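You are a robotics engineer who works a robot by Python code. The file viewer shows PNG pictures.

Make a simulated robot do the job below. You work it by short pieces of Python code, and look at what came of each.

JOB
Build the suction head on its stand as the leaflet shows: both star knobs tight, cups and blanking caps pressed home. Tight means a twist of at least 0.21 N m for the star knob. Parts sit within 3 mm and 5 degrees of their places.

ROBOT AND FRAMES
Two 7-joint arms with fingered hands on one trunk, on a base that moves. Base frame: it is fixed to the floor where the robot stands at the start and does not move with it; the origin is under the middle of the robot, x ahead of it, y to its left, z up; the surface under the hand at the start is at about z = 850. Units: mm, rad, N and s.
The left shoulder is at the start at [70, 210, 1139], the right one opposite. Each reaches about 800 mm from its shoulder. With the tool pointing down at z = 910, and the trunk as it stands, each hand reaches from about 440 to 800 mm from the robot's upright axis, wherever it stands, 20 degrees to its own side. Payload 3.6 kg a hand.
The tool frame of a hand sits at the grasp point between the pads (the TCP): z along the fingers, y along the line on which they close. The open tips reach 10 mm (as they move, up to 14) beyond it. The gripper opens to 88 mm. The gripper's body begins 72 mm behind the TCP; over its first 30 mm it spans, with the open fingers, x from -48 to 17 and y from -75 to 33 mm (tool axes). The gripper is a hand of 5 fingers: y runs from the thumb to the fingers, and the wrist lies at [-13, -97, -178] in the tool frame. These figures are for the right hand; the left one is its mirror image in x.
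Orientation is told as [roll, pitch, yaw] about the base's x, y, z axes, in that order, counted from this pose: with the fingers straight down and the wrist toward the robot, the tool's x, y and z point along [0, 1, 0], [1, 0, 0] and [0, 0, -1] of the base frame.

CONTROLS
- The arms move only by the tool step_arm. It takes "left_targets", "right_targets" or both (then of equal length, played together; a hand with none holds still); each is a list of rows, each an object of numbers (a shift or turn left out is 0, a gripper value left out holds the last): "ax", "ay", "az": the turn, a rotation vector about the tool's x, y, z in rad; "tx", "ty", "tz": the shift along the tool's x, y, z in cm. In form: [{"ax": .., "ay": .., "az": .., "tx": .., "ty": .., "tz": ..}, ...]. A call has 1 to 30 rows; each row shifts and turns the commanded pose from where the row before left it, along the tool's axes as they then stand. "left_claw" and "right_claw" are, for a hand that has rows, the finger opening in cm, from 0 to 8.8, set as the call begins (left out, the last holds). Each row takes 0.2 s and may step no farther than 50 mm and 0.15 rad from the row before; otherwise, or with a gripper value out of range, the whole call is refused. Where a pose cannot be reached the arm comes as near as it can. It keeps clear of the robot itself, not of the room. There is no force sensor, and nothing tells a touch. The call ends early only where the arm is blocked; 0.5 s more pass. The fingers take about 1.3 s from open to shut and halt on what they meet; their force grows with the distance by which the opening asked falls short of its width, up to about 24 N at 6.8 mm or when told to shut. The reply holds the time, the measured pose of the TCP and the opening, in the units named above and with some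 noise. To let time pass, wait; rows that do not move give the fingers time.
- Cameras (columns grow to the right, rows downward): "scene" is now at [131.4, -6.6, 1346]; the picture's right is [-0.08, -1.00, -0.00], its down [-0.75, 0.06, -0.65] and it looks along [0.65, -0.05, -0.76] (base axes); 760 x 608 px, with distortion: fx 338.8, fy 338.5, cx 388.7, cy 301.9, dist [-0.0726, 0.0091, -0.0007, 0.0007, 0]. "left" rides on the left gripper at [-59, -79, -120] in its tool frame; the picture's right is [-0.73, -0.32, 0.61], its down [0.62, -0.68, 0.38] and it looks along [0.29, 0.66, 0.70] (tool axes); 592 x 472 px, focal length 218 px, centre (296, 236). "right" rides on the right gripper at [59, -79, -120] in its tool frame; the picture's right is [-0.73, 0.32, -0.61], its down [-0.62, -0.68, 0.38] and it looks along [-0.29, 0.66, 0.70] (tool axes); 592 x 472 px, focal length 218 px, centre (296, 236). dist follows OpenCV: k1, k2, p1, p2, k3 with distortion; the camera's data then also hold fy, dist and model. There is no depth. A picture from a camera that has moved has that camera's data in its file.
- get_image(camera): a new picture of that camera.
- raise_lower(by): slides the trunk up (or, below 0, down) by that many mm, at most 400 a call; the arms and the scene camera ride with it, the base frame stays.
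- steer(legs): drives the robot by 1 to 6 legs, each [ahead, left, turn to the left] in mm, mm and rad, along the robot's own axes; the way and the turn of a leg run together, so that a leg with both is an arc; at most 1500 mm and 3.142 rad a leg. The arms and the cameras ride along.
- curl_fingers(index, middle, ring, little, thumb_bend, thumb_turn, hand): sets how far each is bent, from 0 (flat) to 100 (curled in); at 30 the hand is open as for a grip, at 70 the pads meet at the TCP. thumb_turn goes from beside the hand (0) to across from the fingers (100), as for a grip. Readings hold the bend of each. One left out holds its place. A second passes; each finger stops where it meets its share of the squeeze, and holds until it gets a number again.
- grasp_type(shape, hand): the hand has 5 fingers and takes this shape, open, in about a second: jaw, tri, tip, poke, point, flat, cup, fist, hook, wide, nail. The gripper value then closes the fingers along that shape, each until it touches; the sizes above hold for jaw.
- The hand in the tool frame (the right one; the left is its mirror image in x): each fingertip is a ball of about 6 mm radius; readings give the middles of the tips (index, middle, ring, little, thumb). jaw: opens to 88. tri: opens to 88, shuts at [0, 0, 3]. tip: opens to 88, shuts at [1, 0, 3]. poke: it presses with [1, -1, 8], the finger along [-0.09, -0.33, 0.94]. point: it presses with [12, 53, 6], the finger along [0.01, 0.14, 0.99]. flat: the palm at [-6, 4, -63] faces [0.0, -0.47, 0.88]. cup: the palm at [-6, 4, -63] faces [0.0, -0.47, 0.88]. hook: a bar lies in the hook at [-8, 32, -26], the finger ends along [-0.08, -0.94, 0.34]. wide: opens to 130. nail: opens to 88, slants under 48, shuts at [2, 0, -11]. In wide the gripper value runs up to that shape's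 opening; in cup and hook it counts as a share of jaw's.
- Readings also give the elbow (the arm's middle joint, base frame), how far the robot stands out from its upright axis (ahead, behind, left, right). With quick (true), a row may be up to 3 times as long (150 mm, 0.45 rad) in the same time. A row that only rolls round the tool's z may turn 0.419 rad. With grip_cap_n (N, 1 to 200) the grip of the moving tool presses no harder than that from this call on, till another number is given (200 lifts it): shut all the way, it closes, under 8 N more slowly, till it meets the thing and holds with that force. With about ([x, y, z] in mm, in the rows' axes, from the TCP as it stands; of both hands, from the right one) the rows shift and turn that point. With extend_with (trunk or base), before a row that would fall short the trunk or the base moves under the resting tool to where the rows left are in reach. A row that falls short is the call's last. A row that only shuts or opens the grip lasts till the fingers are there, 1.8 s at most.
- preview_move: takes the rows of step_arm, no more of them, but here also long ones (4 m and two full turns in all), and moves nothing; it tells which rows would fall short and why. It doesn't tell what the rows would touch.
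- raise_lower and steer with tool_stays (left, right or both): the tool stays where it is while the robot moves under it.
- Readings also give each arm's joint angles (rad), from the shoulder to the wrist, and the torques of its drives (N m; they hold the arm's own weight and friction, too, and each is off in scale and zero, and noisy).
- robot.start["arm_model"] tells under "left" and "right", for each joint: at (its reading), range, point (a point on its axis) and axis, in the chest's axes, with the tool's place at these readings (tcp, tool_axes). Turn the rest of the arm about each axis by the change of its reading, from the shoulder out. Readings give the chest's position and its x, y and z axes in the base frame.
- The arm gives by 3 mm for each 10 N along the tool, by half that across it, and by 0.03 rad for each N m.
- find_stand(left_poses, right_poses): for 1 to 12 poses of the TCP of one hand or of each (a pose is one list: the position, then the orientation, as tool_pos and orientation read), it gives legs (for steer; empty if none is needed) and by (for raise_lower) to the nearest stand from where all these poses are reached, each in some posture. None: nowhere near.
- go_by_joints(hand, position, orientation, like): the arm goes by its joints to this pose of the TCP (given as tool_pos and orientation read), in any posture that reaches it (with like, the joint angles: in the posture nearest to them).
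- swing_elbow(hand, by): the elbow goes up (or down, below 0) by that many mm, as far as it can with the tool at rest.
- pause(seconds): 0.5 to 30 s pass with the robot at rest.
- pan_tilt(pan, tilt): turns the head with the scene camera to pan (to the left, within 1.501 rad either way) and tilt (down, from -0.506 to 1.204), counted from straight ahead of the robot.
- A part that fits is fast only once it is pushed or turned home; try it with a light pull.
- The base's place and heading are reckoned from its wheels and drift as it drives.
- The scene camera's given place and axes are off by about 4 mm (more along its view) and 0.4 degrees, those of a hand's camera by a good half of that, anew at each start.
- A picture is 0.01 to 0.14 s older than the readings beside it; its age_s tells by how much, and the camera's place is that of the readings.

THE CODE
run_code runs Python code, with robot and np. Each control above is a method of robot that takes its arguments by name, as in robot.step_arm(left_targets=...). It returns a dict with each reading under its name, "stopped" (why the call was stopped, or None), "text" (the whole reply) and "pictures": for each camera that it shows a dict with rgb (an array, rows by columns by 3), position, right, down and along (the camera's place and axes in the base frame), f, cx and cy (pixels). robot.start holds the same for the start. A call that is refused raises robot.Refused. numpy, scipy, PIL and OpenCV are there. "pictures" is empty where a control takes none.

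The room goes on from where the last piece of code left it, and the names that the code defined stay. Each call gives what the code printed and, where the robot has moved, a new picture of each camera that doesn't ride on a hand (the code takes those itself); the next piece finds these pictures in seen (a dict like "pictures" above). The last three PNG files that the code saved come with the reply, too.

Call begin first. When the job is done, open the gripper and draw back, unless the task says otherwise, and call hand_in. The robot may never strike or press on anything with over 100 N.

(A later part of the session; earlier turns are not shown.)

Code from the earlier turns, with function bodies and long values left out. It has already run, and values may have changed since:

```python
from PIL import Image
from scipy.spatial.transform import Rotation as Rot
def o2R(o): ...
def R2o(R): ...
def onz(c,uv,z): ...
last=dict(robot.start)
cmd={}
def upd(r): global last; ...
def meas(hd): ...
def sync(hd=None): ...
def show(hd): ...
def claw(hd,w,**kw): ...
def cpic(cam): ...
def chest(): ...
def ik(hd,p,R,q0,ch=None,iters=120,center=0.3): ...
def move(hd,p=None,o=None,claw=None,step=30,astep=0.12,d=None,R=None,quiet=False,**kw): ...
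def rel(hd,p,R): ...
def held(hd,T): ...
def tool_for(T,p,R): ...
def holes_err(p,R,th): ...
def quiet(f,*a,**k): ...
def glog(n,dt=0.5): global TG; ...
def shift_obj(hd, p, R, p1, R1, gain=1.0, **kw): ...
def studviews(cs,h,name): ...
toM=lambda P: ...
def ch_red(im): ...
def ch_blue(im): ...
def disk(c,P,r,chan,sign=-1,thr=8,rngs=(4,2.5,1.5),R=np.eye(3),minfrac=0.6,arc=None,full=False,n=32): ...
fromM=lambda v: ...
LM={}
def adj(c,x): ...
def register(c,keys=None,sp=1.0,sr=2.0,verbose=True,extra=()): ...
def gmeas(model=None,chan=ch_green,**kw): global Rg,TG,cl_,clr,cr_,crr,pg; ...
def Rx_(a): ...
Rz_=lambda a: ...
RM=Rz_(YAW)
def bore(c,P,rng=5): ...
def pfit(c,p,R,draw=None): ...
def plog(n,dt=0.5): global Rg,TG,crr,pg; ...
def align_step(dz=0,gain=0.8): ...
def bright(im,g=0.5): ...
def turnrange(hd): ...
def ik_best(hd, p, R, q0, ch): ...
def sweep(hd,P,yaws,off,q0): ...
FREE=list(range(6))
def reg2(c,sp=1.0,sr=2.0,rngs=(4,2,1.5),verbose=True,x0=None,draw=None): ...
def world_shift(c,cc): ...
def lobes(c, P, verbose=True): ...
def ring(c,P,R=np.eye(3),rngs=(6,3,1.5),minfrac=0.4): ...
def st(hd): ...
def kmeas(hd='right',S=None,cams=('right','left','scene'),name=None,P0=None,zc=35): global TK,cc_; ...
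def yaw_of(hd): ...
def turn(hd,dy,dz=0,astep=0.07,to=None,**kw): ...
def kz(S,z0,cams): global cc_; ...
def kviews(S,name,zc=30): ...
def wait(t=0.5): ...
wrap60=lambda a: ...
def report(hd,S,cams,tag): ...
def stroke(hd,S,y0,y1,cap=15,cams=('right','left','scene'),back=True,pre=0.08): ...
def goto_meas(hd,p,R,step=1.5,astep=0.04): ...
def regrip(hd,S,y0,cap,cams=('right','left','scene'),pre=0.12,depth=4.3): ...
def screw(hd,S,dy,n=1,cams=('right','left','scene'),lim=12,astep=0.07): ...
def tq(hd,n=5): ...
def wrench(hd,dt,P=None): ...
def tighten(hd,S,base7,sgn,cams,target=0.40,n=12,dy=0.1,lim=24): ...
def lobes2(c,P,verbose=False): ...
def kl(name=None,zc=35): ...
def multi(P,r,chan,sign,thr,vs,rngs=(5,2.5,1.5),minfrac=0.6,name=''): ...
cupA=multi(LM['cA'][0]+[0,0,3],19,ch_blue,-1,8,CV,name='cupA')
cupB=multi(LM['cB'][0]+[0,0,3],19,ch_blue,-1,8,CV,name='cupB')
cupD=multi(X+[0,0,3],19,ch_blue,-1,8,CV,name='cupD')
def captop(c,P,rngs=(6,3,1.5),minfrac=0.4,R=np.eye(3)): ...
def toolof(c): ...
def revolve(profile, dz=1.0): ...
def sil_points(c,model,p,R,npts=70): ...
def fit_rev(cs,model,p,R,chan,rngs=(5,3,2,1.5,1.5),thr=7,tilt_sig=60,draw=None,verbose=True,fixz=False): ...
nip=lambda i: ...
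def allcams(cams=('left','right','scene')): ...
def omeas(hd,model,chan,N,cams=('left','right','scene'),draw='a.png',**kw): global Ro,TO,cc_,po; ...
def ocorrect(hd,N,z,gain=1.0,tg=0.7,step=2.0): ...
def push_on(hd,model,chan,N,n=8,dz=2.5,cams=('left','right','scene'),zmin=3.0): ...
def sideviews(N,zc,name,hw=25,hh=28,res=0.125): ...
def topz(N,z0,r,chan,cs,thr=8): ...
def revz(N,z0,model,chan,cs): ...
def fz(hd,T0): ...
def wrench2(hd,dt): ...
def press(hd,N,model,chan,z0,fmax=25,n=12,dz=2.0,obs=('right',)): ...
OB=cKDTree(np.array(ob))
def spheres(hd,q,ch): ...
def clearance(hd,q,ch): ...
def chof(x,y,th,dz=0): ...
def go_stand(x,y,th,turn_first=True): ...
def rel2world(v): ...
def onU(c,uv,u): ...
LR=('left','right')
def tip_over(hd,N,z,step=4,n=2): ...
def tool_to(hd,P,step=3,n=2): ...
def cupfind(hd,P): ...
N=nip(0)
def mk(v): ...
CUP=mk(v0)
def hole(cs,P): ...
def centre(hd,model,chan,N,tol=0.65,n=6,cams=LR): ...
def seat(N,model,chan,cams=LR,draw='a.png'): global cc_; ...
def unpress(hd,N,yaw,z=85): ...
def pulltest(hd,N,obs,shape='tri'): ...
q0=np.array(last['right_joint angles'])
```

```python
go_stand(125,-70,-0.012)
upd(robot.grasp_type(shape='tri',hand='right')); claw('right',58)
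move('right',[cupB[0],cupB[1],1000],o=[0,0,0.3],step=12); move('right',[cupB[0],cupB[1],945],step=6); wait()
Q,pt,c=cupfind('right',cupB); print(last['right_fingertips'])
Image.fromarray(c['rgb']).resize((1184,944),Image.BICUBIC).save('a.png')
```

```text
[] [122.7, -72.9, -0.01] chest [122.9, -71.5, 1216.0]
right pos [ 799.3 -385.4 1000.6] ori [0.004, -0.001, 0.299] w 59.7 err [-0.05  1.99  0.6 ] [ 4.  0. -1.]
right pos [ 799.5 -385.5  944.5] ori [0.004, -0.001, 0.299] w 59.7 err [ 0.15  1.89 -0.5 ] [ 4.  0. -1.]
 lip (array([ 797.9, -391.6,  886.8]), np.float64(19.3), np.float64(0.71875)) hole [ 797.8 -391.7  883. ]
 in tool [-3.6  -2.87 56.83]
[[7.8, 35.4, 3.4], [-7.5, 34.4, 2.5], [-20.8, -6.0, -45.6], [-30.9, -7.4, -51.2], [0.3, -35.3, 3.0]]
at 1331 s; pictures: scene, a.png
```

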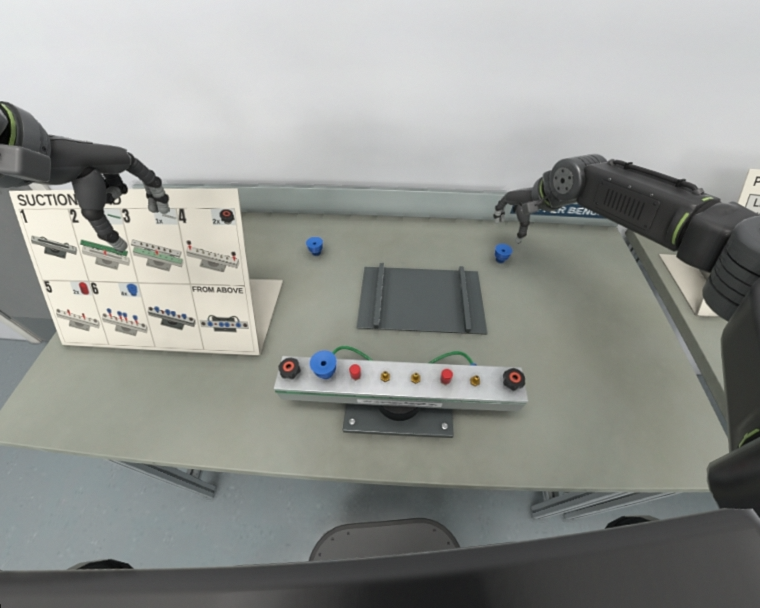

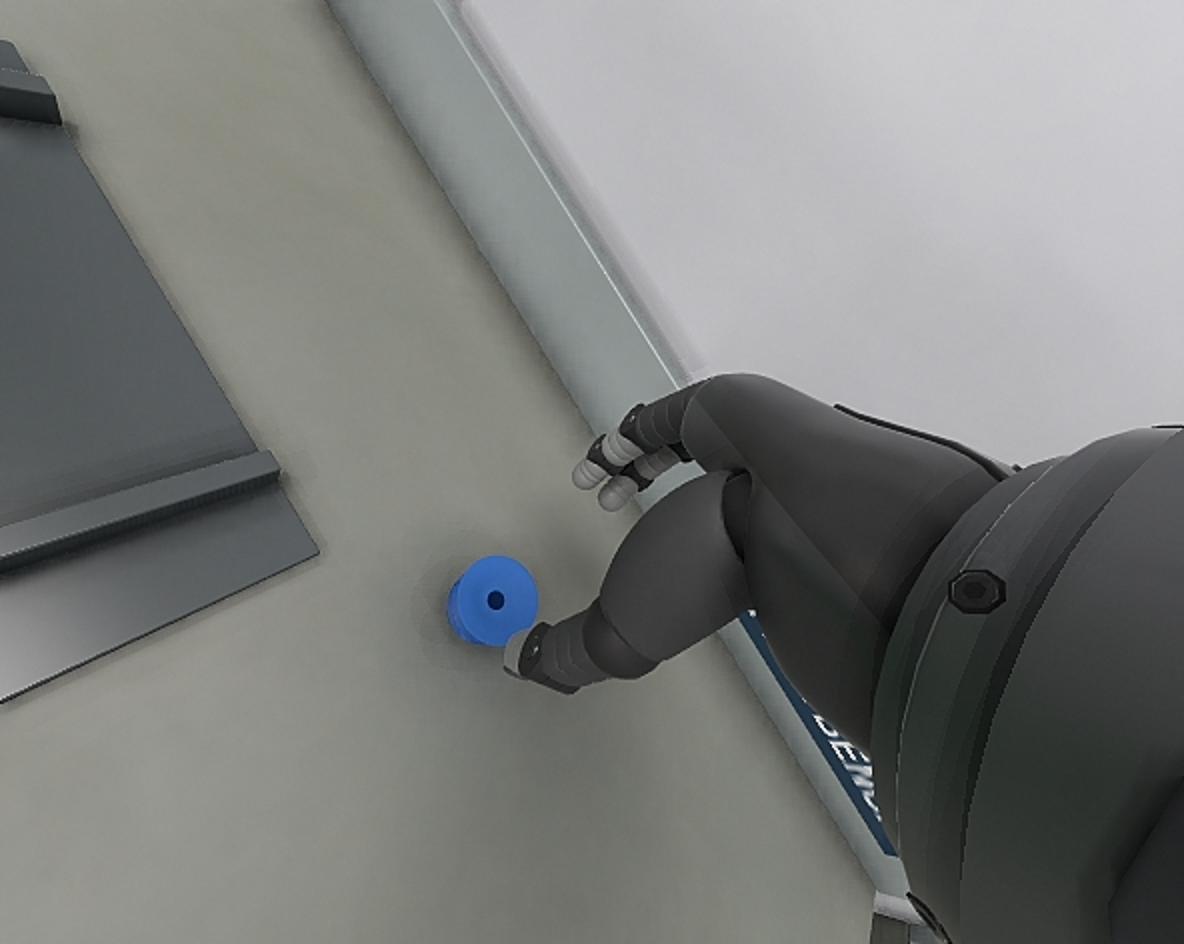

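```python
def pickcup(hd,Q):
    for z,g in ((905,1.0),(897,0.9),(878.5,0.6)):
        Q,pt,c=cupfind(hd,Q); d=Q-pt
        if z<890 and np.linalg.norm(d[:2])>3.5: print('off'); return None
        move(hd,d=[d[0]*g,d[1]*g,z-pt[2]],step=3,quiet=True); wait()
    Q,pt,c=cupfind(hd,Q)
    claw(hd,0,grip_cap_n=5); wait(); show(hd); print(last[hd+'_fingertips'])
    Q,pt,c2=cupfind(hd,Q)
    x0=230 if hd=='left' else 162
    Image.fromarray(np.hstack([c['rgb'][180:380,x0:x0+200],c2['rgb'][180:380,x0:x0+200]])).resize((1200,600),Image.BICUBIC).save('a.png')
    return Q
Q=pickcup('right',Q)
```

```text
lip (array([ 797.9, -391.6,  886.8]), np.float64(19.34), np.float64(0.71875)) hole [ 797.8 -391.7  883. ]
 in tool [-3.59 -2.93 56.83]
 lip (array([ 798.2, -389.6,  886.8]), np.float64(19.38), np.float64(0.875)) hole [ 798.2 -389.5  883. ]
 in tool [-0.5   0.35 18.46]
 lip (array([ 797.9, -390.5,  886.8]), np.float64(19.37), np.float64(0.84375)) hole [ 797.8 -390.5  883. ]
 in tool [ 0.44 -0.27 10.04]
 lip (array([ 796.9, -390. ,  886.8]), np.float64(19.22), np.float64(0.625)) hole [ 796.9 -390.   883. ]
 in tool [ 1.1  -0.85 -9.13]
right pos [ 798.9 -391.1  879.8] ori [0.004, 0.0, 0.298] w 27.0 err [1.21 0.38 0.14] [ 4.  1. -2.]
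[[7.5, 19.2, 4.4], [-6.4, 17.5, 4.5], [-21.1, -6.0, -51.6], [-29.7, -6.8, -55.8], [0.6, -22.9, 3.2]]
 lip (array([ 795.8, -389.8,  886.8]), np.float64(19.33), np.float64(0.46875)) hole [ 795.7 -389.8  883. ]
 in tool [ 1.77 -1.88 -9.12]
at 1340 s; pictures: scene, a.png
```

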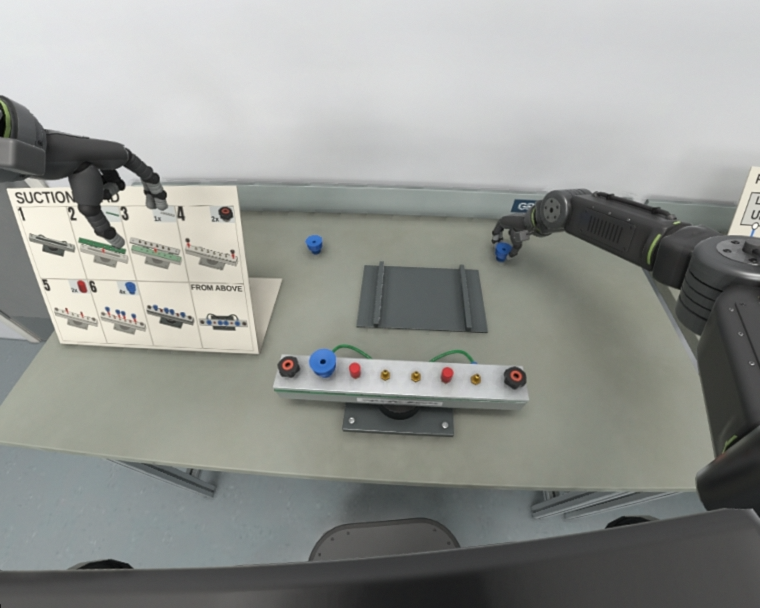

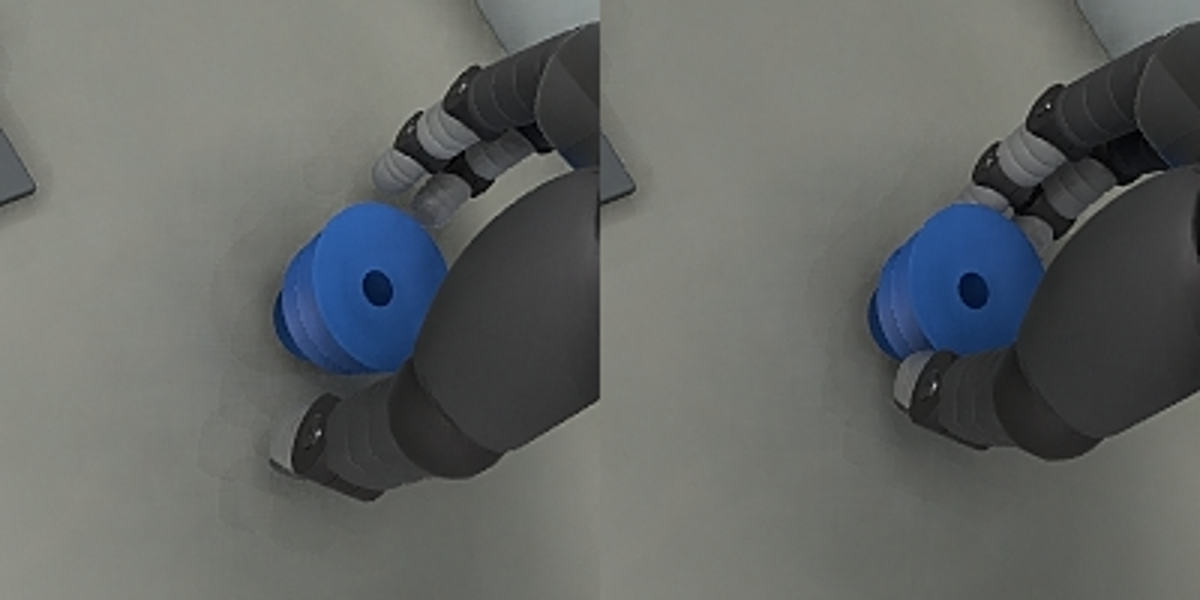

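```python
LM.pop('cB',None)
move('right',d=[0,0,25],step=3,quiet=True); move('right',[760,-360,1000],step=10); move('right',[650,-280,1080],step=12); print(last['right_fingertips'])
go_stand(-42,-70,-0.01,turn_first=False)
N=nip(5); move('right',[N[0],N[1],1050],o=[0,0,0.3],step=10)
move('left',[440,40,1120],step=15); turn('left',-0.9-R2o(cmd['left'][1])[2]); claw('left',30); move('left',[435,-80,1060],step=12); move('left',[435,-80,1015],step=8)
move('right',[N[0],N[1],N[2]+27+38],step=6); wait()
for k in LR: reg2(cpic(k),sp=3,sr=4,rngs=(7,4,2,1.5))
TO=(np.array([1.5,-1.5,26.5]),np.array([0,0,-1.]))
e=omeas('right',CUP,ch_blue,N,cams=LR); sideviews(N,40,'b.png',hw=30,hh=45,res=0.15); print(last['right_fingertips'])
```

```text
right pos [ 759.6 -358.7  998.6] ori [0.002, 0.0, 0.296] w 27.9 err [-0.4  1.3 -1.4] [ 2.  1. -4.]
right pos [ 649.5 -279.7 1079.7] ori [0.002, 0.0, 0.299] w 27.5 err [-0.5  0.3 -0.3] [ 2.  1. -1.]
[[7.3, 19.2, 3.0], [-7.0, 16.9, 2.9], [-21.5, -3.9, -54.0], [-30.5, -6.4, -58.0], [-0.1, -23.8, 3.3]]
[] [-40.8, -68.4, -0.009] chest [-39.2, -67.9, 1208.7]
right pos [ 460.3 -226.4 1051. ] ori [0.002, 0.0, 0.305] w 28.8 err [-1.26  1.56  1.  ] [2. 1. 5.]
left pos [ 437.8   41.2 1120.5] ori [0.001, -0.004, -0.304] w 55.5 err [-2.2  1.2  0.5] [ 2. -1.  0.]
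left pos [ 439.3   41.8 1120.3] ori [0.002, -0.004, -0.896] w 55.5 err [-0.7  1.8  0.3] [ 2. -2.  4.]
left pos [ 434.4  -80.3 1061.4] ori [0.002, -0.002, -0.896] w 29.5 err [-0.6 -0.3  1.4] [ 3. -1.  4.]
left pos [ 435.1  -79.  1016. ] ori [0.002, -0.004, -0.896] w 29.5 err [0.1 1.  1. ] [ 2. -2.  4.]
right pos [ 461.  -229.  1005.4] ori [0.002, 0.002, 0.305] w 28.7 err [-0.56 -1.04  1.1 ] [1. 3. 5.]
 reg left edges 164 0.14 ['sFL', 'sFR', 'kRs', 'kLs', 'n2', 'n3', 'n5'] [0.1 0.  0.7 0.3 0.4 0.4 0.5] [-1.84  0.55  0.6  -7.56  0.54 -5.62]
 reg right edges 155 0.11 ['sFL', 'sFR', 'kRs', 'kLs', 'n2', 'n3', 'n5'] [0.1 0.2 0.3 0.1 0.1 0.3 0.2] [-1.9   1.59  1.15  3.41  0.11 -5.82]
  part [-2.12  0.79 38.25] tilt [-3. 31.] in tool [ 0.73 -0.8  27.69] tq [11.97, -0.29, 6.19, -0.56, -0.3, 0.32, -0.04]
[[7.4, 19.5, 4.1], [-6.9, 18.3, 3.4], [-21.7, -4.8, -51.8], [-31.3, -6.3, -57.0], [0.6, -24.5, 1.8]]
at 1367 s; pictures: scene, a.png, b.png
```

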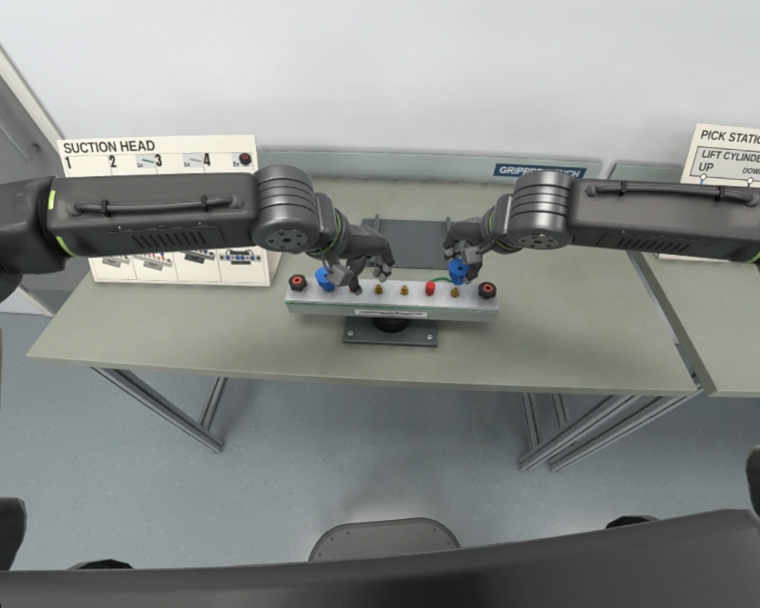

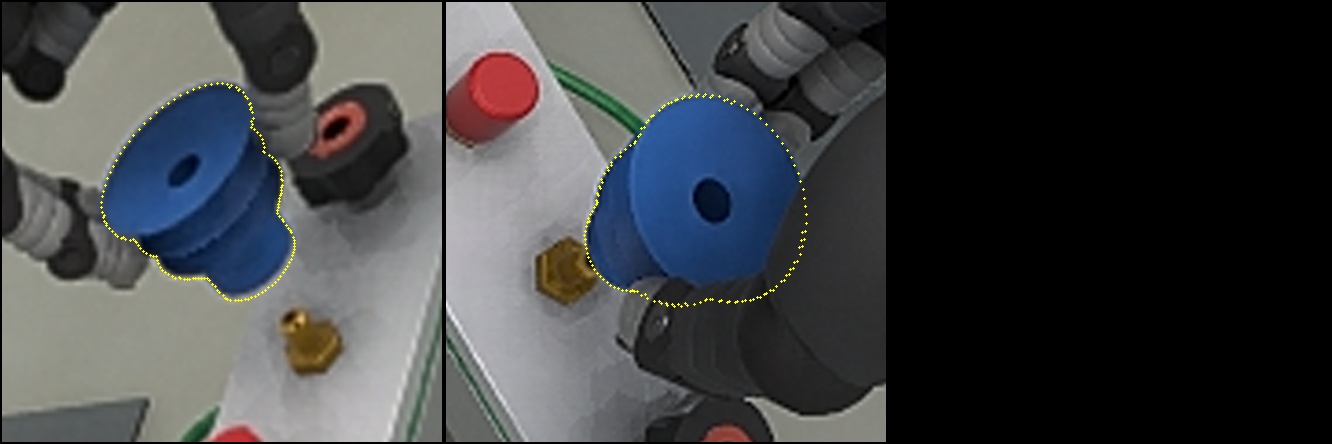

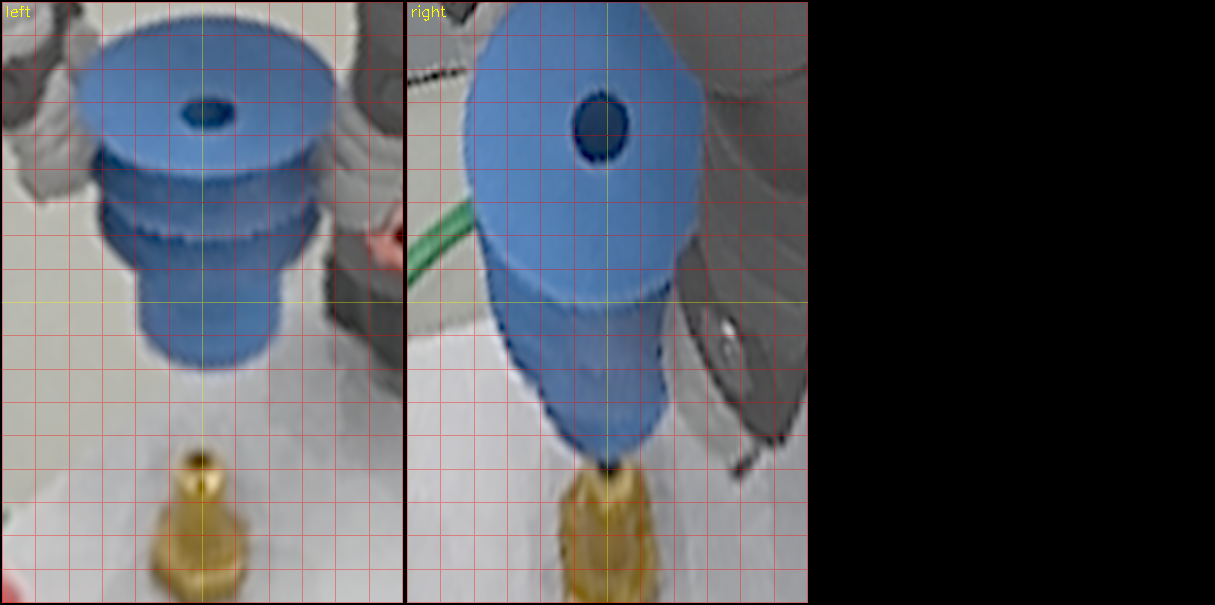

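```python
def allcams(cams=LR): return {k:reg2(cpic(k),sp=2.0,sr=3.5,rngs=(5,3,2,1.5),verbose=False) for k in cams}
ocorrect('right',N,26,tg=0.4); wait(); e=omeas('right',CUP,ch_blue,N,cams=LR)
ocorrect('right',N,20,gain=0.7,tg=0.3); wait(); e=omeas('right',CUP,ch_blue,N,cams=LR)
if 5 in FREE: FREE.remove(5)
if centre('right',CUP,ch_blue,N):
    sideviews(N,24,'c.png',hw=26,hh=36)
    e=push_on('right',CUP,ch_blue,N,n=6,dz=2.5,cams=LR,zmin=9.0); print(last['right_fingertips'])
sideviews(N,24,'b.png',hw=26,hh=36)
```

```text
part [-0.82 -0.07 26.17] tilt [-11.  26.] in tool [ 0.51 -0.51 27.75] tq [11.94, -0.25, 6.27, -0.19, -0.33, 0.32, -0.05]
  part [ 0.04 -0.85 20.01] tilt [-4. 25.] in tool [-0.05 -1.02 27.61] tq [12.13, -0.06, 6.38, -0.24, -0.29, 0.33, -0.05]
  part [ 0.28  0.57 19.64] tilt [-5. 23.] in tool [ 0.21 -0.9  27.64] tq [11.76, 0.05, 6.25, -0.28, -0.3, 0.32, -0.06]
  part [-0.05 -0.3  16.79] tilt [-4. 18.] in tool [ 0.26 -0.81 27.88] tq [11.28, 0.31, 6.16, 0.04, -0.39, 0.33, -0.04]
  part [-0.03  1.04 14.6 ] tilt [-22.  12.] in tool [ 0.89 -0.34 28.18] tq [11.36, 0.6, 6.02, -0.53, -0.37, 0.4, -0.09]
  part [ 0.56  0.69 13.1 ] tilt [-20.  27.] in tool [ 0.82 -0.37 27.63] tq [11.59, -0.11, 6.16, -0.09, -0.29, 0.34, -0.06]
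  part [ 0.67 -0.07 10.75] tilt [-39.  63.] in tool [-0.08 -0.15 27.53] tq [10.81, 0.52, 5.88, -0.27, -0.13, 0.37, -0.09]
  part [1.25 0.37 7.34] tilt [-54.  63.] in tool [-0.06  0.01 27.95] tq [12.0, -0.4, 6.43, -0.04, -0.27, 0.41, -0.03]
[[6.8, 16.3, 3.0], [-7.3, 14.6, 3.6], [-21.7, -4.8, -51.8], [-31.3, -6.3, -57.0], [0.1, -21.8, 3.2]]
at 1377 s; pictures: scene, c.png, a.png, b.png
```

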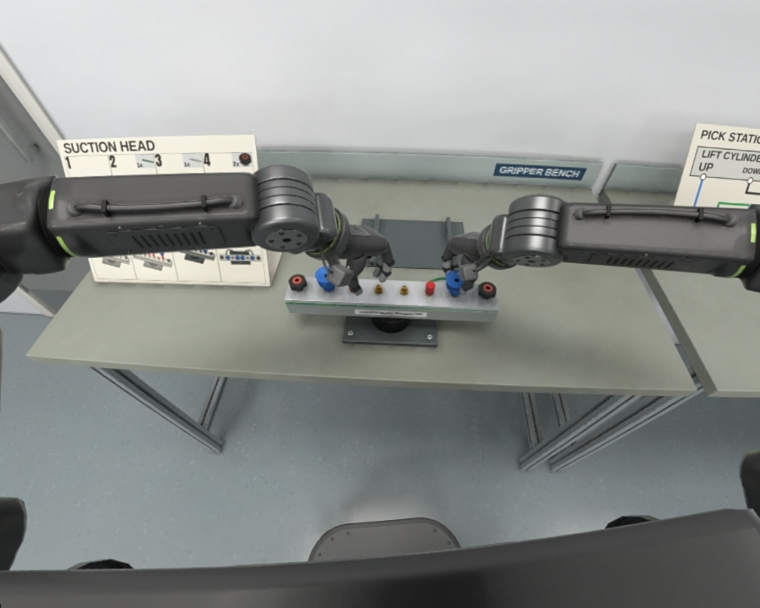

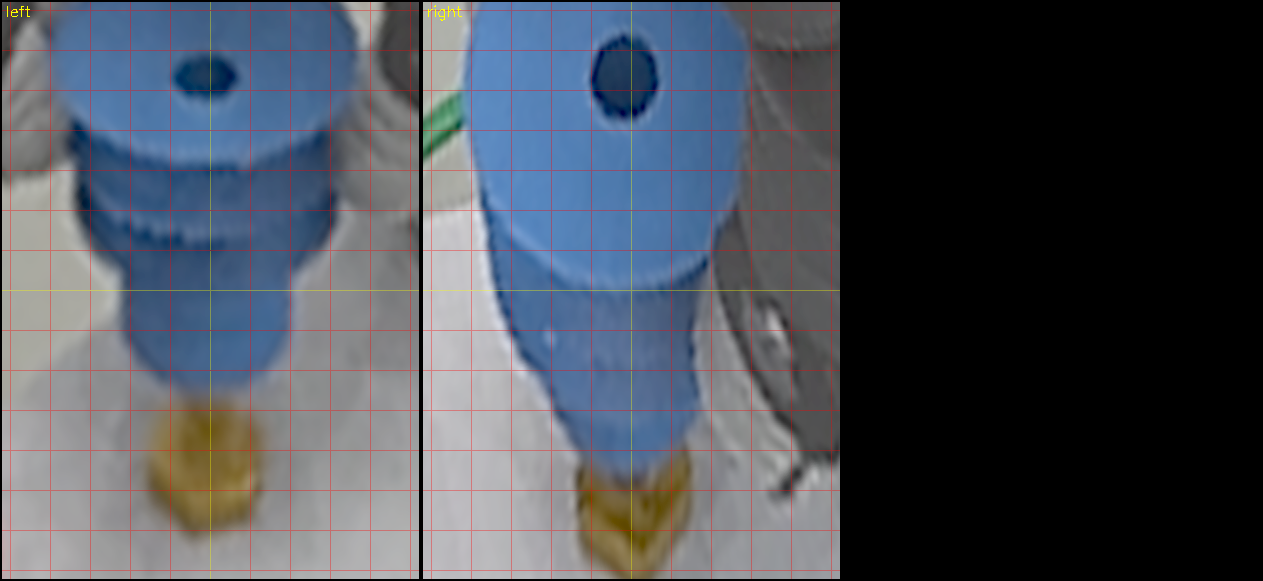

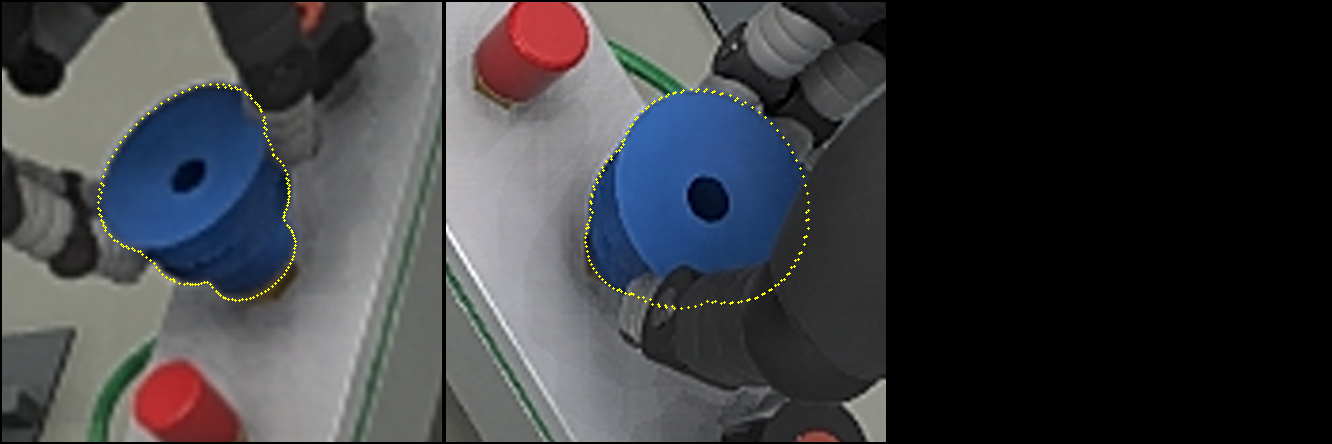

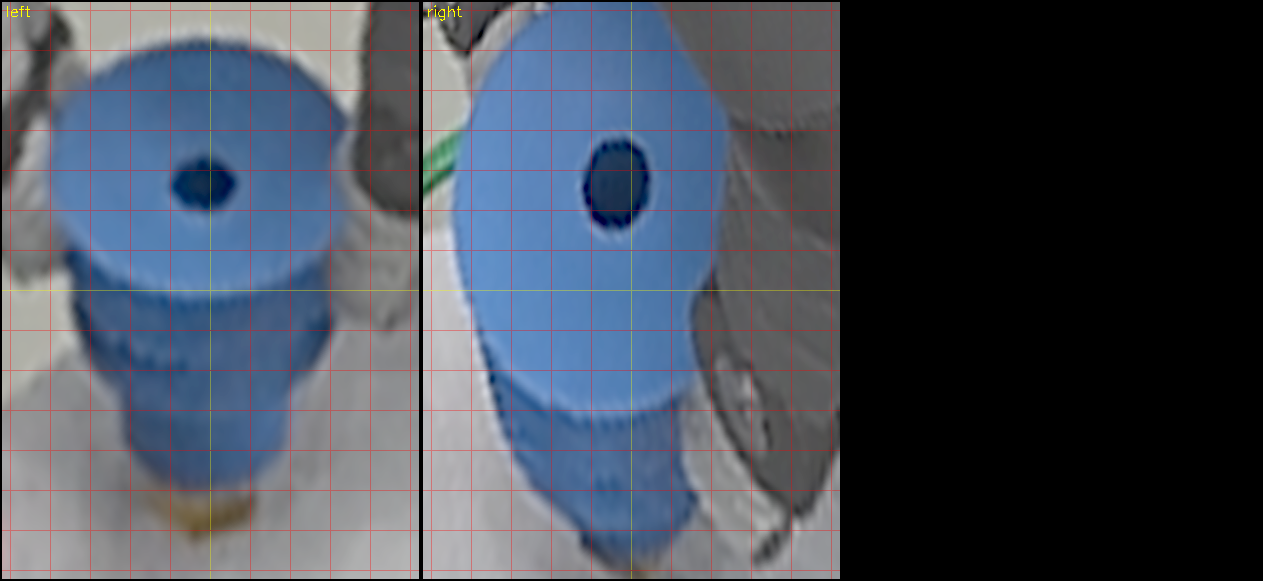

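```python
claw('right',56); wait(); sync('right'); move('right',d=[0,0,45],step=4); wait()
seat(N,CUP,ch_blue); sideviews(N,24,'b.png',hw=26,hh=36)
```

```text
right pos [ 462.3 -229.  1018.3] ori [0.019, -0.005, 0.304] w 58.1 err [-0.5  0.6 -1.2] [-1.  1. -1.]
seat [ 0.54 -0.25  4.2 ] [-0. -7.] hole [ 0.79 -0.51 35.33]
at 1382 s; pictures: scene, a.png, b.png
```

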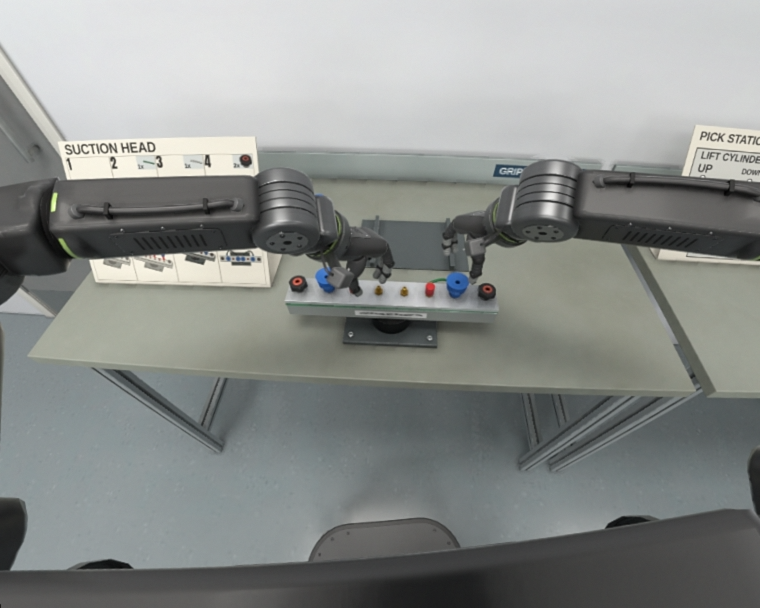

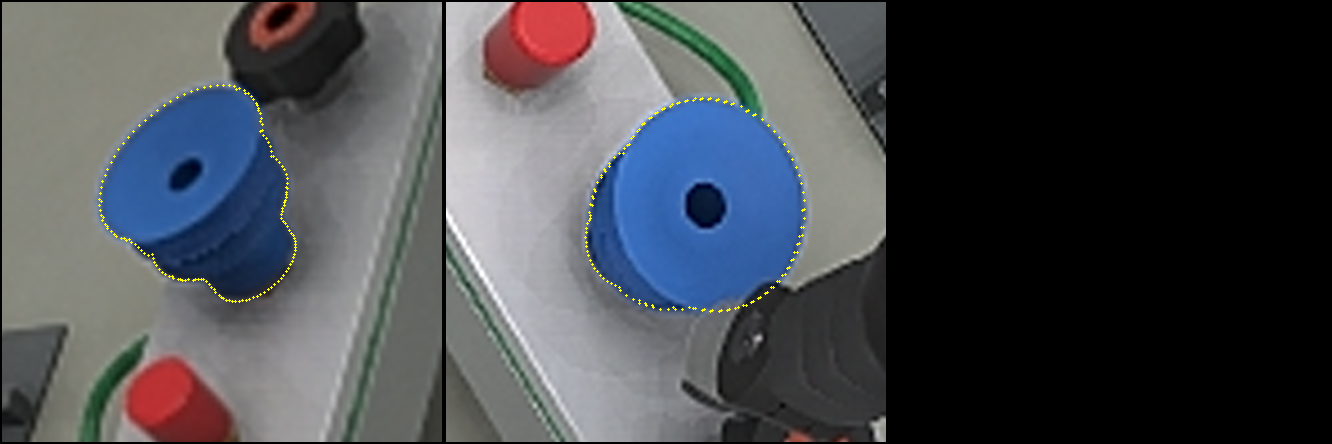

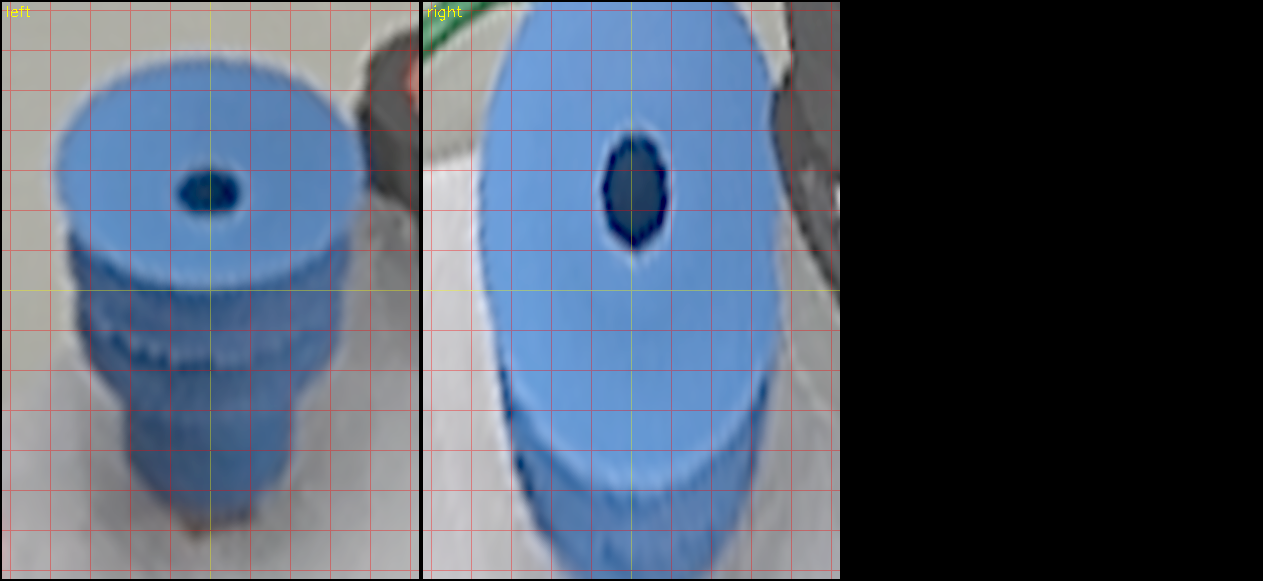

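```python
def presscup(hd,N,yaw,obs):
    move(hd,[N[0],N[1],N[2]+85],o=[0,0,yaw],step=4,quiet=True)
    upd(robot.grasp_type(shape='poke',hand=hd)); wait()
    tip_over(hd,N,50)
    press(hd,N,CUP,ch_blue,4.5,fmax=22,n=14,obs=obs)
    unpress(hd,N,yaw)
presscup('right',N,0.3,('left',)); pulltest('right',N,('left',)); seat(N,CUP,ch_blue)
```

```text
tip [-0.    4.65 80.94]
tip [-0.51  0.77 50.6 ]
tip [-0.28  0.17 49.82]
0 F [-0.07 -0.08 -0.07] tool z 50.4 {'left': (4.02, 6.37)} tip [2.3, 1.6, 3.4]
1 F [ 0.04  0.   -0.17] tool z 47.7 {'left': (3.96, 6.3)} tip [2.3, 1.6, 3.4]
2 F [-0.16 -0.27 -1.36] tool z 46.7 {'left': (3.83, 6.19)} tip [2.3, 1.6, 3.4]
3 F [-1.4  -0.72 -5.89] tool z 46.8 {'left': (3.82, 6.16)} tip [2.0, 0.2, 3.5]
4 F [-1.88 -0.35 -8.9 ] tool z 47.3 {'left': (3.76, 6.17)} tip [2.5, -0.7, 3.2]
5 F [ -1.13   0.31 -15.19] tool z 47.6 {'left': (3.7, 6.23)} tip [2.3, -0.8, 2.1]
6 F [  0.43   1.03 -18.53] tool z 47.1 {'left': (4.1, 6.24)} tip [2.2, 1.5, 2.8]
7 F [  1.99   1.75 -22.46] tool z 47.1 {'left': (4.1, 6.27)} tip [2.2, 1.5, 2.8]
tool-P [-0.07 -0.65 -0.57]
[[7.8, 19.8, 2.7], [-6.8, 19.9, 2.9], [-20.9, -5.2, -49.7], [-30.1, -7.1, -54.6], [0.0, -22.5, 2.8]]
0 [0.36 0.38 2.72] 0.5 {'left': (4.06, 6.27)}
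1 [0.49 0.95 3.44] 2.5 {'left': (3.9, 6.14)}
seat [0.13 0.19 4.5 ] [  5. -11.] hole [ 0.51 -0.19 35.58]
at 1429 s; pictures: scene, a.png
```

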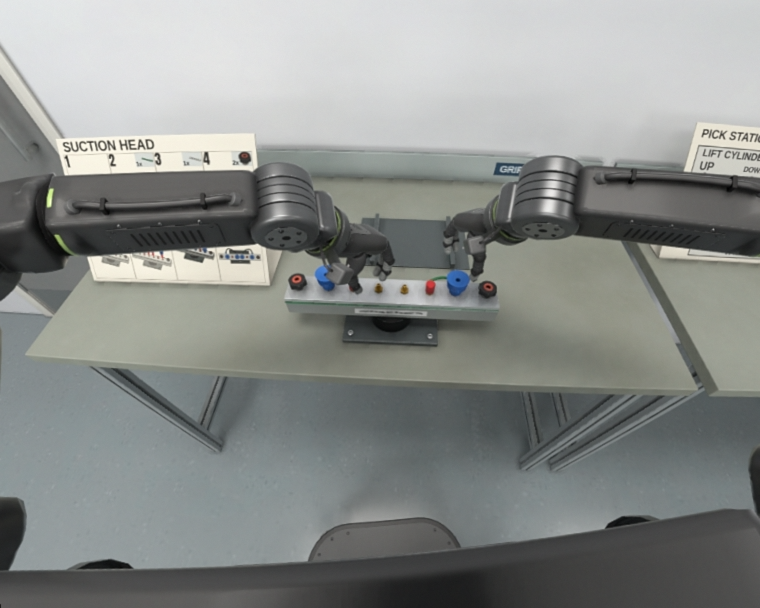

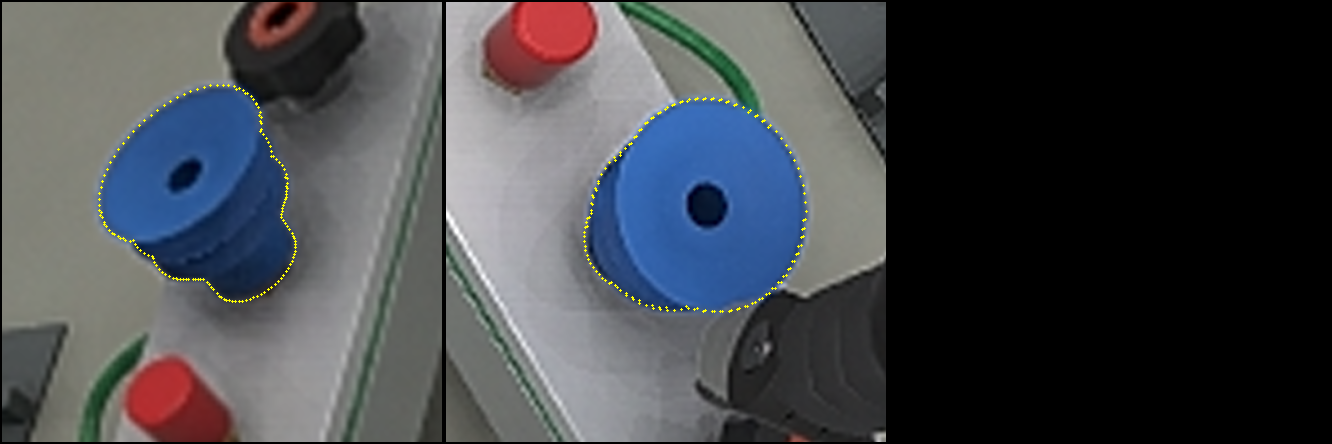

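```python
from scipy.spatial import cKDTree
a_=np.arange(16)*np.pi/8
extra=np.concatenate([np.stack([nip(i)[0]+20*np.cos(a_),nip(i)[1]+20*np.sin(a_),np.full(16,981.)],1) for i in range(6)])
print(len(OB.data),OB.data.min(0),OB.data.max(0))
OB=cKDTree(np.concatenate([OB.data,extra]))
q0=np.array(last['right_joint angles']); print(q0, toM(cupA), toM(cupD))
for st_ in [(150,-20,0.65),(170,-20,0.5),(200,0,0.4),(250,0,0.65)]:
    for yaw in (0.5,0.8,1.1):
        ch=chof(*st_,dz=70); out=[]
        for z in (878.,1000.):
            q,e_,mg,el=ik('right',np.array([cupA[0],cupA[1],z]),o2R([0,0,yaw]),q0,ch); out+= [q.round(2),round(e_,1),round(mg,2),clearance('right',q,ch)]
        print(st_,yaw,*out)
```

```text
8336 [ 582.89 -879.91  850.  ] [1096.79  566.33 1495.  ]
[ 1.8   0.96 -1.87  2.12  1.07 -1.    1.03] [355.76 209.58 -41.76] [336.33 427.79 -42.15]
(150, -20, 0.65) 0.5 [ 1.26  1.03 -1.62  1.42  0.95 -0.74  0.86] 0.0 0.68 (74, 'cam') [ 1.64  1.11 -1.77  1.56  1.17 -0.92  0.77] 0.0 0.49 (40, 'cam')
(150, -20, 0.65) 0.8 [ 1.23  1.04 -1.57  1.34  1.29 -0.62  0.27] 0.0 0.8 (95, 'cam') [ 1.58  1.13 -1.69  1.48  1.42 -0.83  0.27] 0.0 0.58 (67, 'cam')
(150, -20, 0.65) 1.1 [ 1.21  1.02 -1.52  1.21  1.73 -0.65 -0.4 ] 0.0 0.77 (122, 'cam') [ 1.56  1.1  -1.66  1.35  1.75 -0.84 -0.28] 0.0 0.57 (96, 'cam')
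(170, -20, 0.5) 0.5 [ 1.31  0.81 -1.67  1.37  0.94 -0.76  0.87] 0.0 0.65 (74, 'cam') [ 1.67  0.88 -1.82  1.51  1.19 -0.9   0.81] 0.0 0.51 (40, 'cam')
(170, -20, 0.5) 0.8 [ 1.28  0.83 -1.61  1.3   1.26 -0.65  0.3 ] 0.0 0.77 (95, 'cam') [ 1.61  0.9  -1.73  1.44  1.42 -0.82  0.31] 0.0 0.6 (67, 'cam')
(170, -20, 0.5) 1.1 [ 1.26  0.81 -1.57  1.16  1.68 -0.67 -0.36] 0.0 0.75 (122, 'cam') [ 1.58  0.88 -1.69  1.31  1.75 -0.83 -0.24] 0.0 0.59 (96, 'cam')
(200, 0, 0.4) 0.5 [ 1.33  0.76 -1.7   1.46  0.9  -0.79  0.92] 0.0 0.63 (74, 'cam') [ 1.69  0.81 -1.85  1.59  1.16 -0.91  0.87] 0.0 0.51 (40, 'cam')
(200, 0, 0.4) 0.8 [ 1.29  0.78 -1.63  1.38  1.19 -0.66  0.37] 0.0 0.75 (95, 'cam') [ 1.62  0.84 -1.75  1.52  1.39 -0.82  0.37] 0.0 0.6 (67, 'cam')
(200, 0, 0.4) 1.1 [ 1.28  0.76 -1.6   1.26  1.61 -0.66 -0.28] 0.0 0.75 (122, 'cam') [ 1.59  0.83 -1.71  1.4   1.72 -0.81 -0.18] 0.0 0.6 (96, 'cam')
(250, 0, 0.65) 0.5 [ 1.21  1.22 -1.65  1.9   0.67 -0.88  1.21] 0.0 0.53 (74, 'cam') [ 1.68  1.3  -1.8   2.03  0.98 -1.06  1.05] 0.0 0.35 (40, 'cam')
(250, 0, 0.65) 0.8 [ 1.15  1.26 -1.57  1.84  0.88 -0.68  0.74] 0.0 0.67 (95, 'cam') [ 1.55  1.35 -1.65  1.97  1.18 -0.92  0.61] 0.0 0.5 (67, 'cam')
(250, 0, 0.65) 1.1 [ 1.14  1.26 -1.55  1.74  1.3  -0.58  0.11] 0.0 0.77 (122, 'cam') [ 1.51  1.35 -1.61  1.87  1.47 -0.84  0.09] 0.0 0.57 (96, 'cam')
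at 1429 s; pictures: none, as the robot has not moved
```

```python
def travel_pose():
    move('left',d=[0,0,60],step=10,quiet=True); move('left',[440,40,1120],step=15,quiet=True)
    move('left',rel2world([450,250,1180]),o=[0,0,-0.3],step=15,astep=0.05)
    move('right',d=[0,0,50],step=10,quiet=True); move('right',rel2world([520,-230,1180]),o=[0,0,0.3],step=15,astep=0.05)
travel_pose(); print(last['right_joint angles'],last['left_joint angles'])
go_stand(150,-20,0.65); show('right'); show('left')
```

```text
left pos [ 412.   179.3 1181.3] ori [-0.001, -0.001, -0.3] w 29.5 err [0.57 1.76 1.3 ] [-1. -1. -0.]
right pos [ 477.5 -303.1 1180.6] ori [0.0, -0.003, 0.303] w 55.6 err [ 0.39 -0.03  0.6 ] [ 1. -3.  3.]
[2.046, 1.08, -1.691, 1.913, 1.543, -1.216, 0.567] [2.033, 1.283, -1.571, 2.159, 1.557, -1.332, 0.628]
[] [141.3, -20.2, 0.648] chest [147.4, -18.0, 1215.6]
right pos [ 701.3  113.9 1178.7] ori [0.0, 0.006, 0.96] w 55.6 err [0. 0. 0.] [0. 0. 0.]
left pos [ 355.3  453.9 1181.1] ori [-0.001, 0.003, 0.357] w 29.5 err [0. 0. 0.] [0. 0. 0.]
at 1445 s; pictures: scene
```

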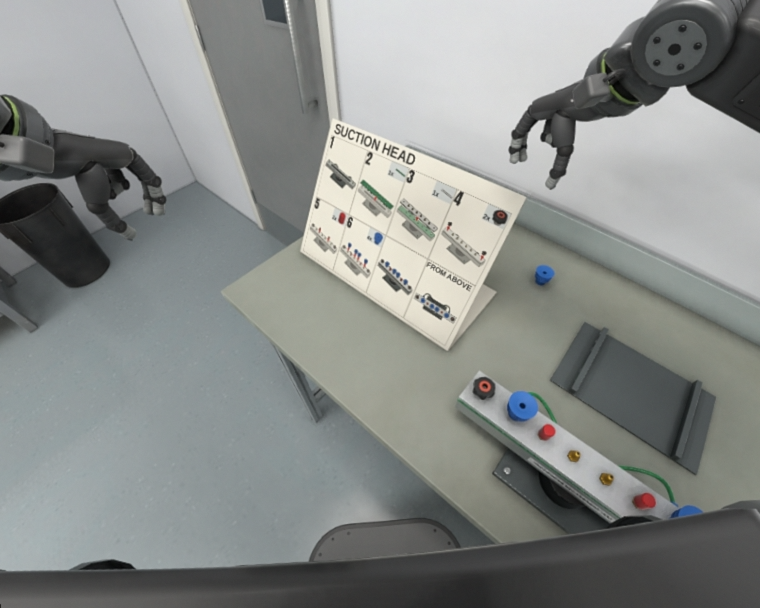

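```python
def checkpath(hd,wps,ch=None,q=None,n=5):
    ch=chest() if ch is None else ch; q=np.array(last[hd+'_joint angles']) if q is None else q
    p0,R0=cmd[hd]; worst=999
    for p1,o1 in wps:
        R1=o2R(o1); rv=Rot.from_matrix(R1@R0.T).as_rotvec(); cl=[]
        for t in np.linspace(0,1,n+1)[1:]:
            q,e_,mg,el=ik(hd,p0+(np.array(p1)-p0)*t,Rot.from_rotvec(rv*t).as_matrix()@R0,q,ch,iters=60); cl.append(clearance(hd,q,ch))
        print(np.round(p1),o1,q.round(2),'err',round(e_,1),'mg',round(mg,2),min(cl)); worst=min(worst,min(cl)[0]); p0,R0=np.array(p1,float),R1
    return worst
wps=[([790,-20,1170],[0,0,0.96]),([825,0,1010],[0,0,0.96]),([cupA[0],cupA[1],945],[0,0,0.96])]
if checkpath('right',wps)>35:
    claw('right',58)
    for (p_,o_),s_ in zip(wps,(15,12,7)): move('right',p_,o=o_,step=s_)
    wait(); Q,pt,c=cupfind('right',cupA); print(last['right_fingertips'])
    Image.fromarray(c['rgb']).resize((1184,944),Image.BICUBIC).save('a.png')
```

```text
[ 790  -20 1170] [0, 0, 0.96] [ 2.16  1.35 -1.84  1.7   1.71 -1.21  0.05] err 0.0 mg 0.21 (55, 'fing')
[ 825    0 1010] [0, 0, 0.96] [ 1.55  1.3  -1.63  1.61  1.56 -0.84 -0.  ] err 0.0 mg 0.57 (119, 'fing')
[856.  45. 945.] [0, 0, 0.96] [ 1.37  1.09 -1.57  1.36  1.55 -0.73 -0.06] err 0.0 mg 0.69 (89, 'cam')
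right pos [ 789.8  -21.2 1170.5] ori [-0.003, -0.009, 0.959] w 59.3 err [-0.2 -1.2  0.5] [ 6. -8. -1.]
right pos [ 824.9   -1.9 1010.6] ori [-0.002, -0.006, 0.96] w 59.4 err [-0.1 -1.9  0.6] [ 4. -5. -0.]
right pos [856.1  44.8 946.8] ori [0.0, -0.006, 0.96] w 59.4 err [ 0.2  -0.47  1.8 ] [ 5. -3. -0.]
 lip (array([856.8,  37.3, 886.6]), np.float64(19.37), np.float64(0.6875)) hole [856.6  37.3 882.8]
 in tool [-4.76 -6.11 58.86]
[[8.1, 34.9, 3.7], [-6.8, 35.1, 2.4], [-21.4, -6.6, -46.7], [-30.3, -7.3, -52.4], [0.2, -35.6, 3.8]]
at 1456 s; pictures: scene, a.png
```

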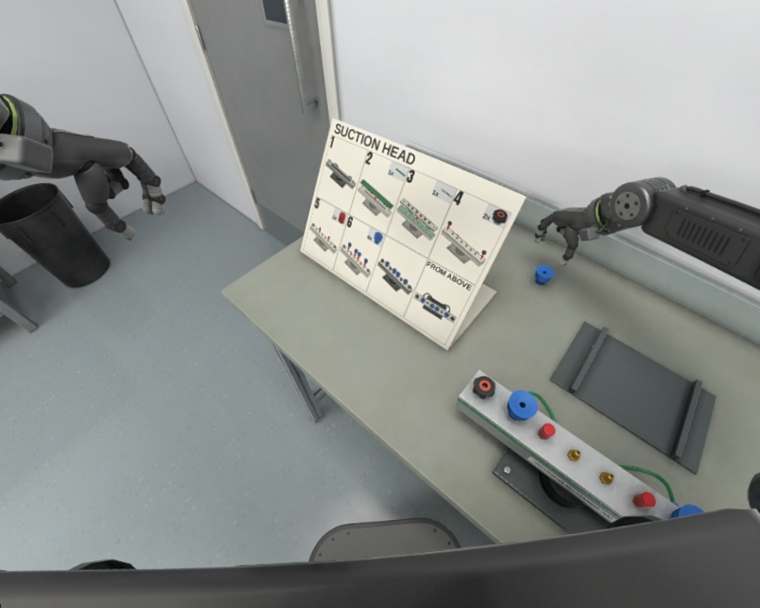

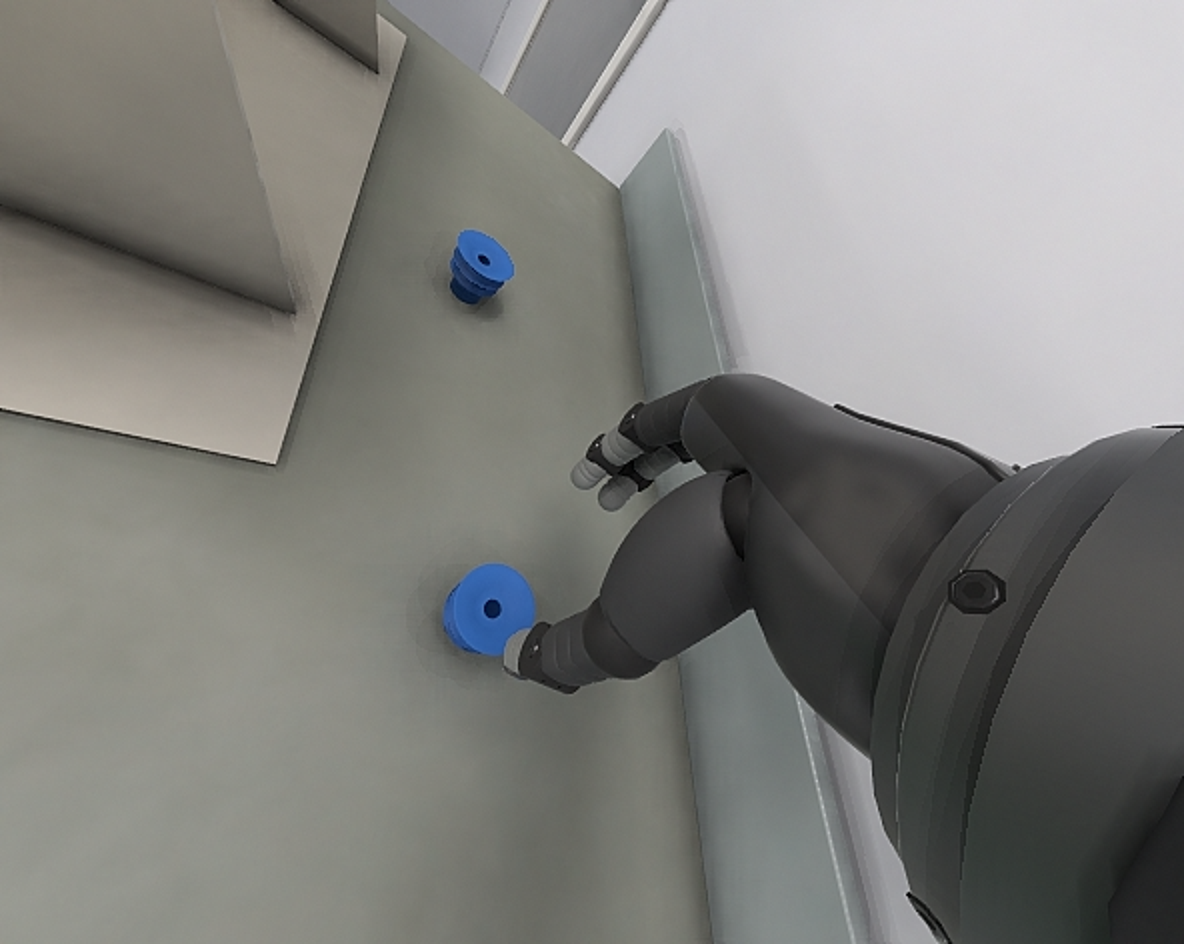

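```python
print('cupD now',onz(c,[483/2,255/2],886.6))
Q=pickcup('right',Q)
```

```text
cupD now [865.57 253.1  886.6 ]
 lip (array([856.8,  37.3, 886.6]), np.float64(19.37), np.float64(0.6875)) hole [856.6  37.3 882.8]
 in tool [-4.77 -6.13 58.86]
 lip (array([856.4,  37.3, 886.6]), np.float64(19.41), np.float64(0.90625)) hole [856.3  37.2 882.8]
 in tool [-0.24 -0.09 18.51]
 lip (array([857.4,  36.1, 886.6]), np.float64(19.51), np.float64(0.875)) hole [857.3  36.1 882.8]
 in tool [-0.02  0.31 11.3 ]
 lip (array([854.8,  37.7, 886.6]), np.float64(19.21), np.float64(0.5625)) hole [854.9  37.6 882.8]
 in tool [ 0.95 -1.25 -9.61]
right pos [858.3  38.7 877.7] ori [-0.001, -0.005, 0.959] w 29.3 err [1.51 0.91 0.83] [ 4. -4. -1.]
[[7.9, 19.4, 2.7], [-7.5, 17.9, 3.0], [-21.7, -5.9, -51.4], [-30.8, -6.2, -56.5], [-0.7, -23.7, 1.1]]
 lip (array([854.6,  37.4, 886.6]), np.float64(19.09), np.float64(0.46875)) hole [854.6  37.1 882.8]
 in tool [ 0.93 -1.66 -9.61]
at 1466 s; pictures: scene, a.png
```

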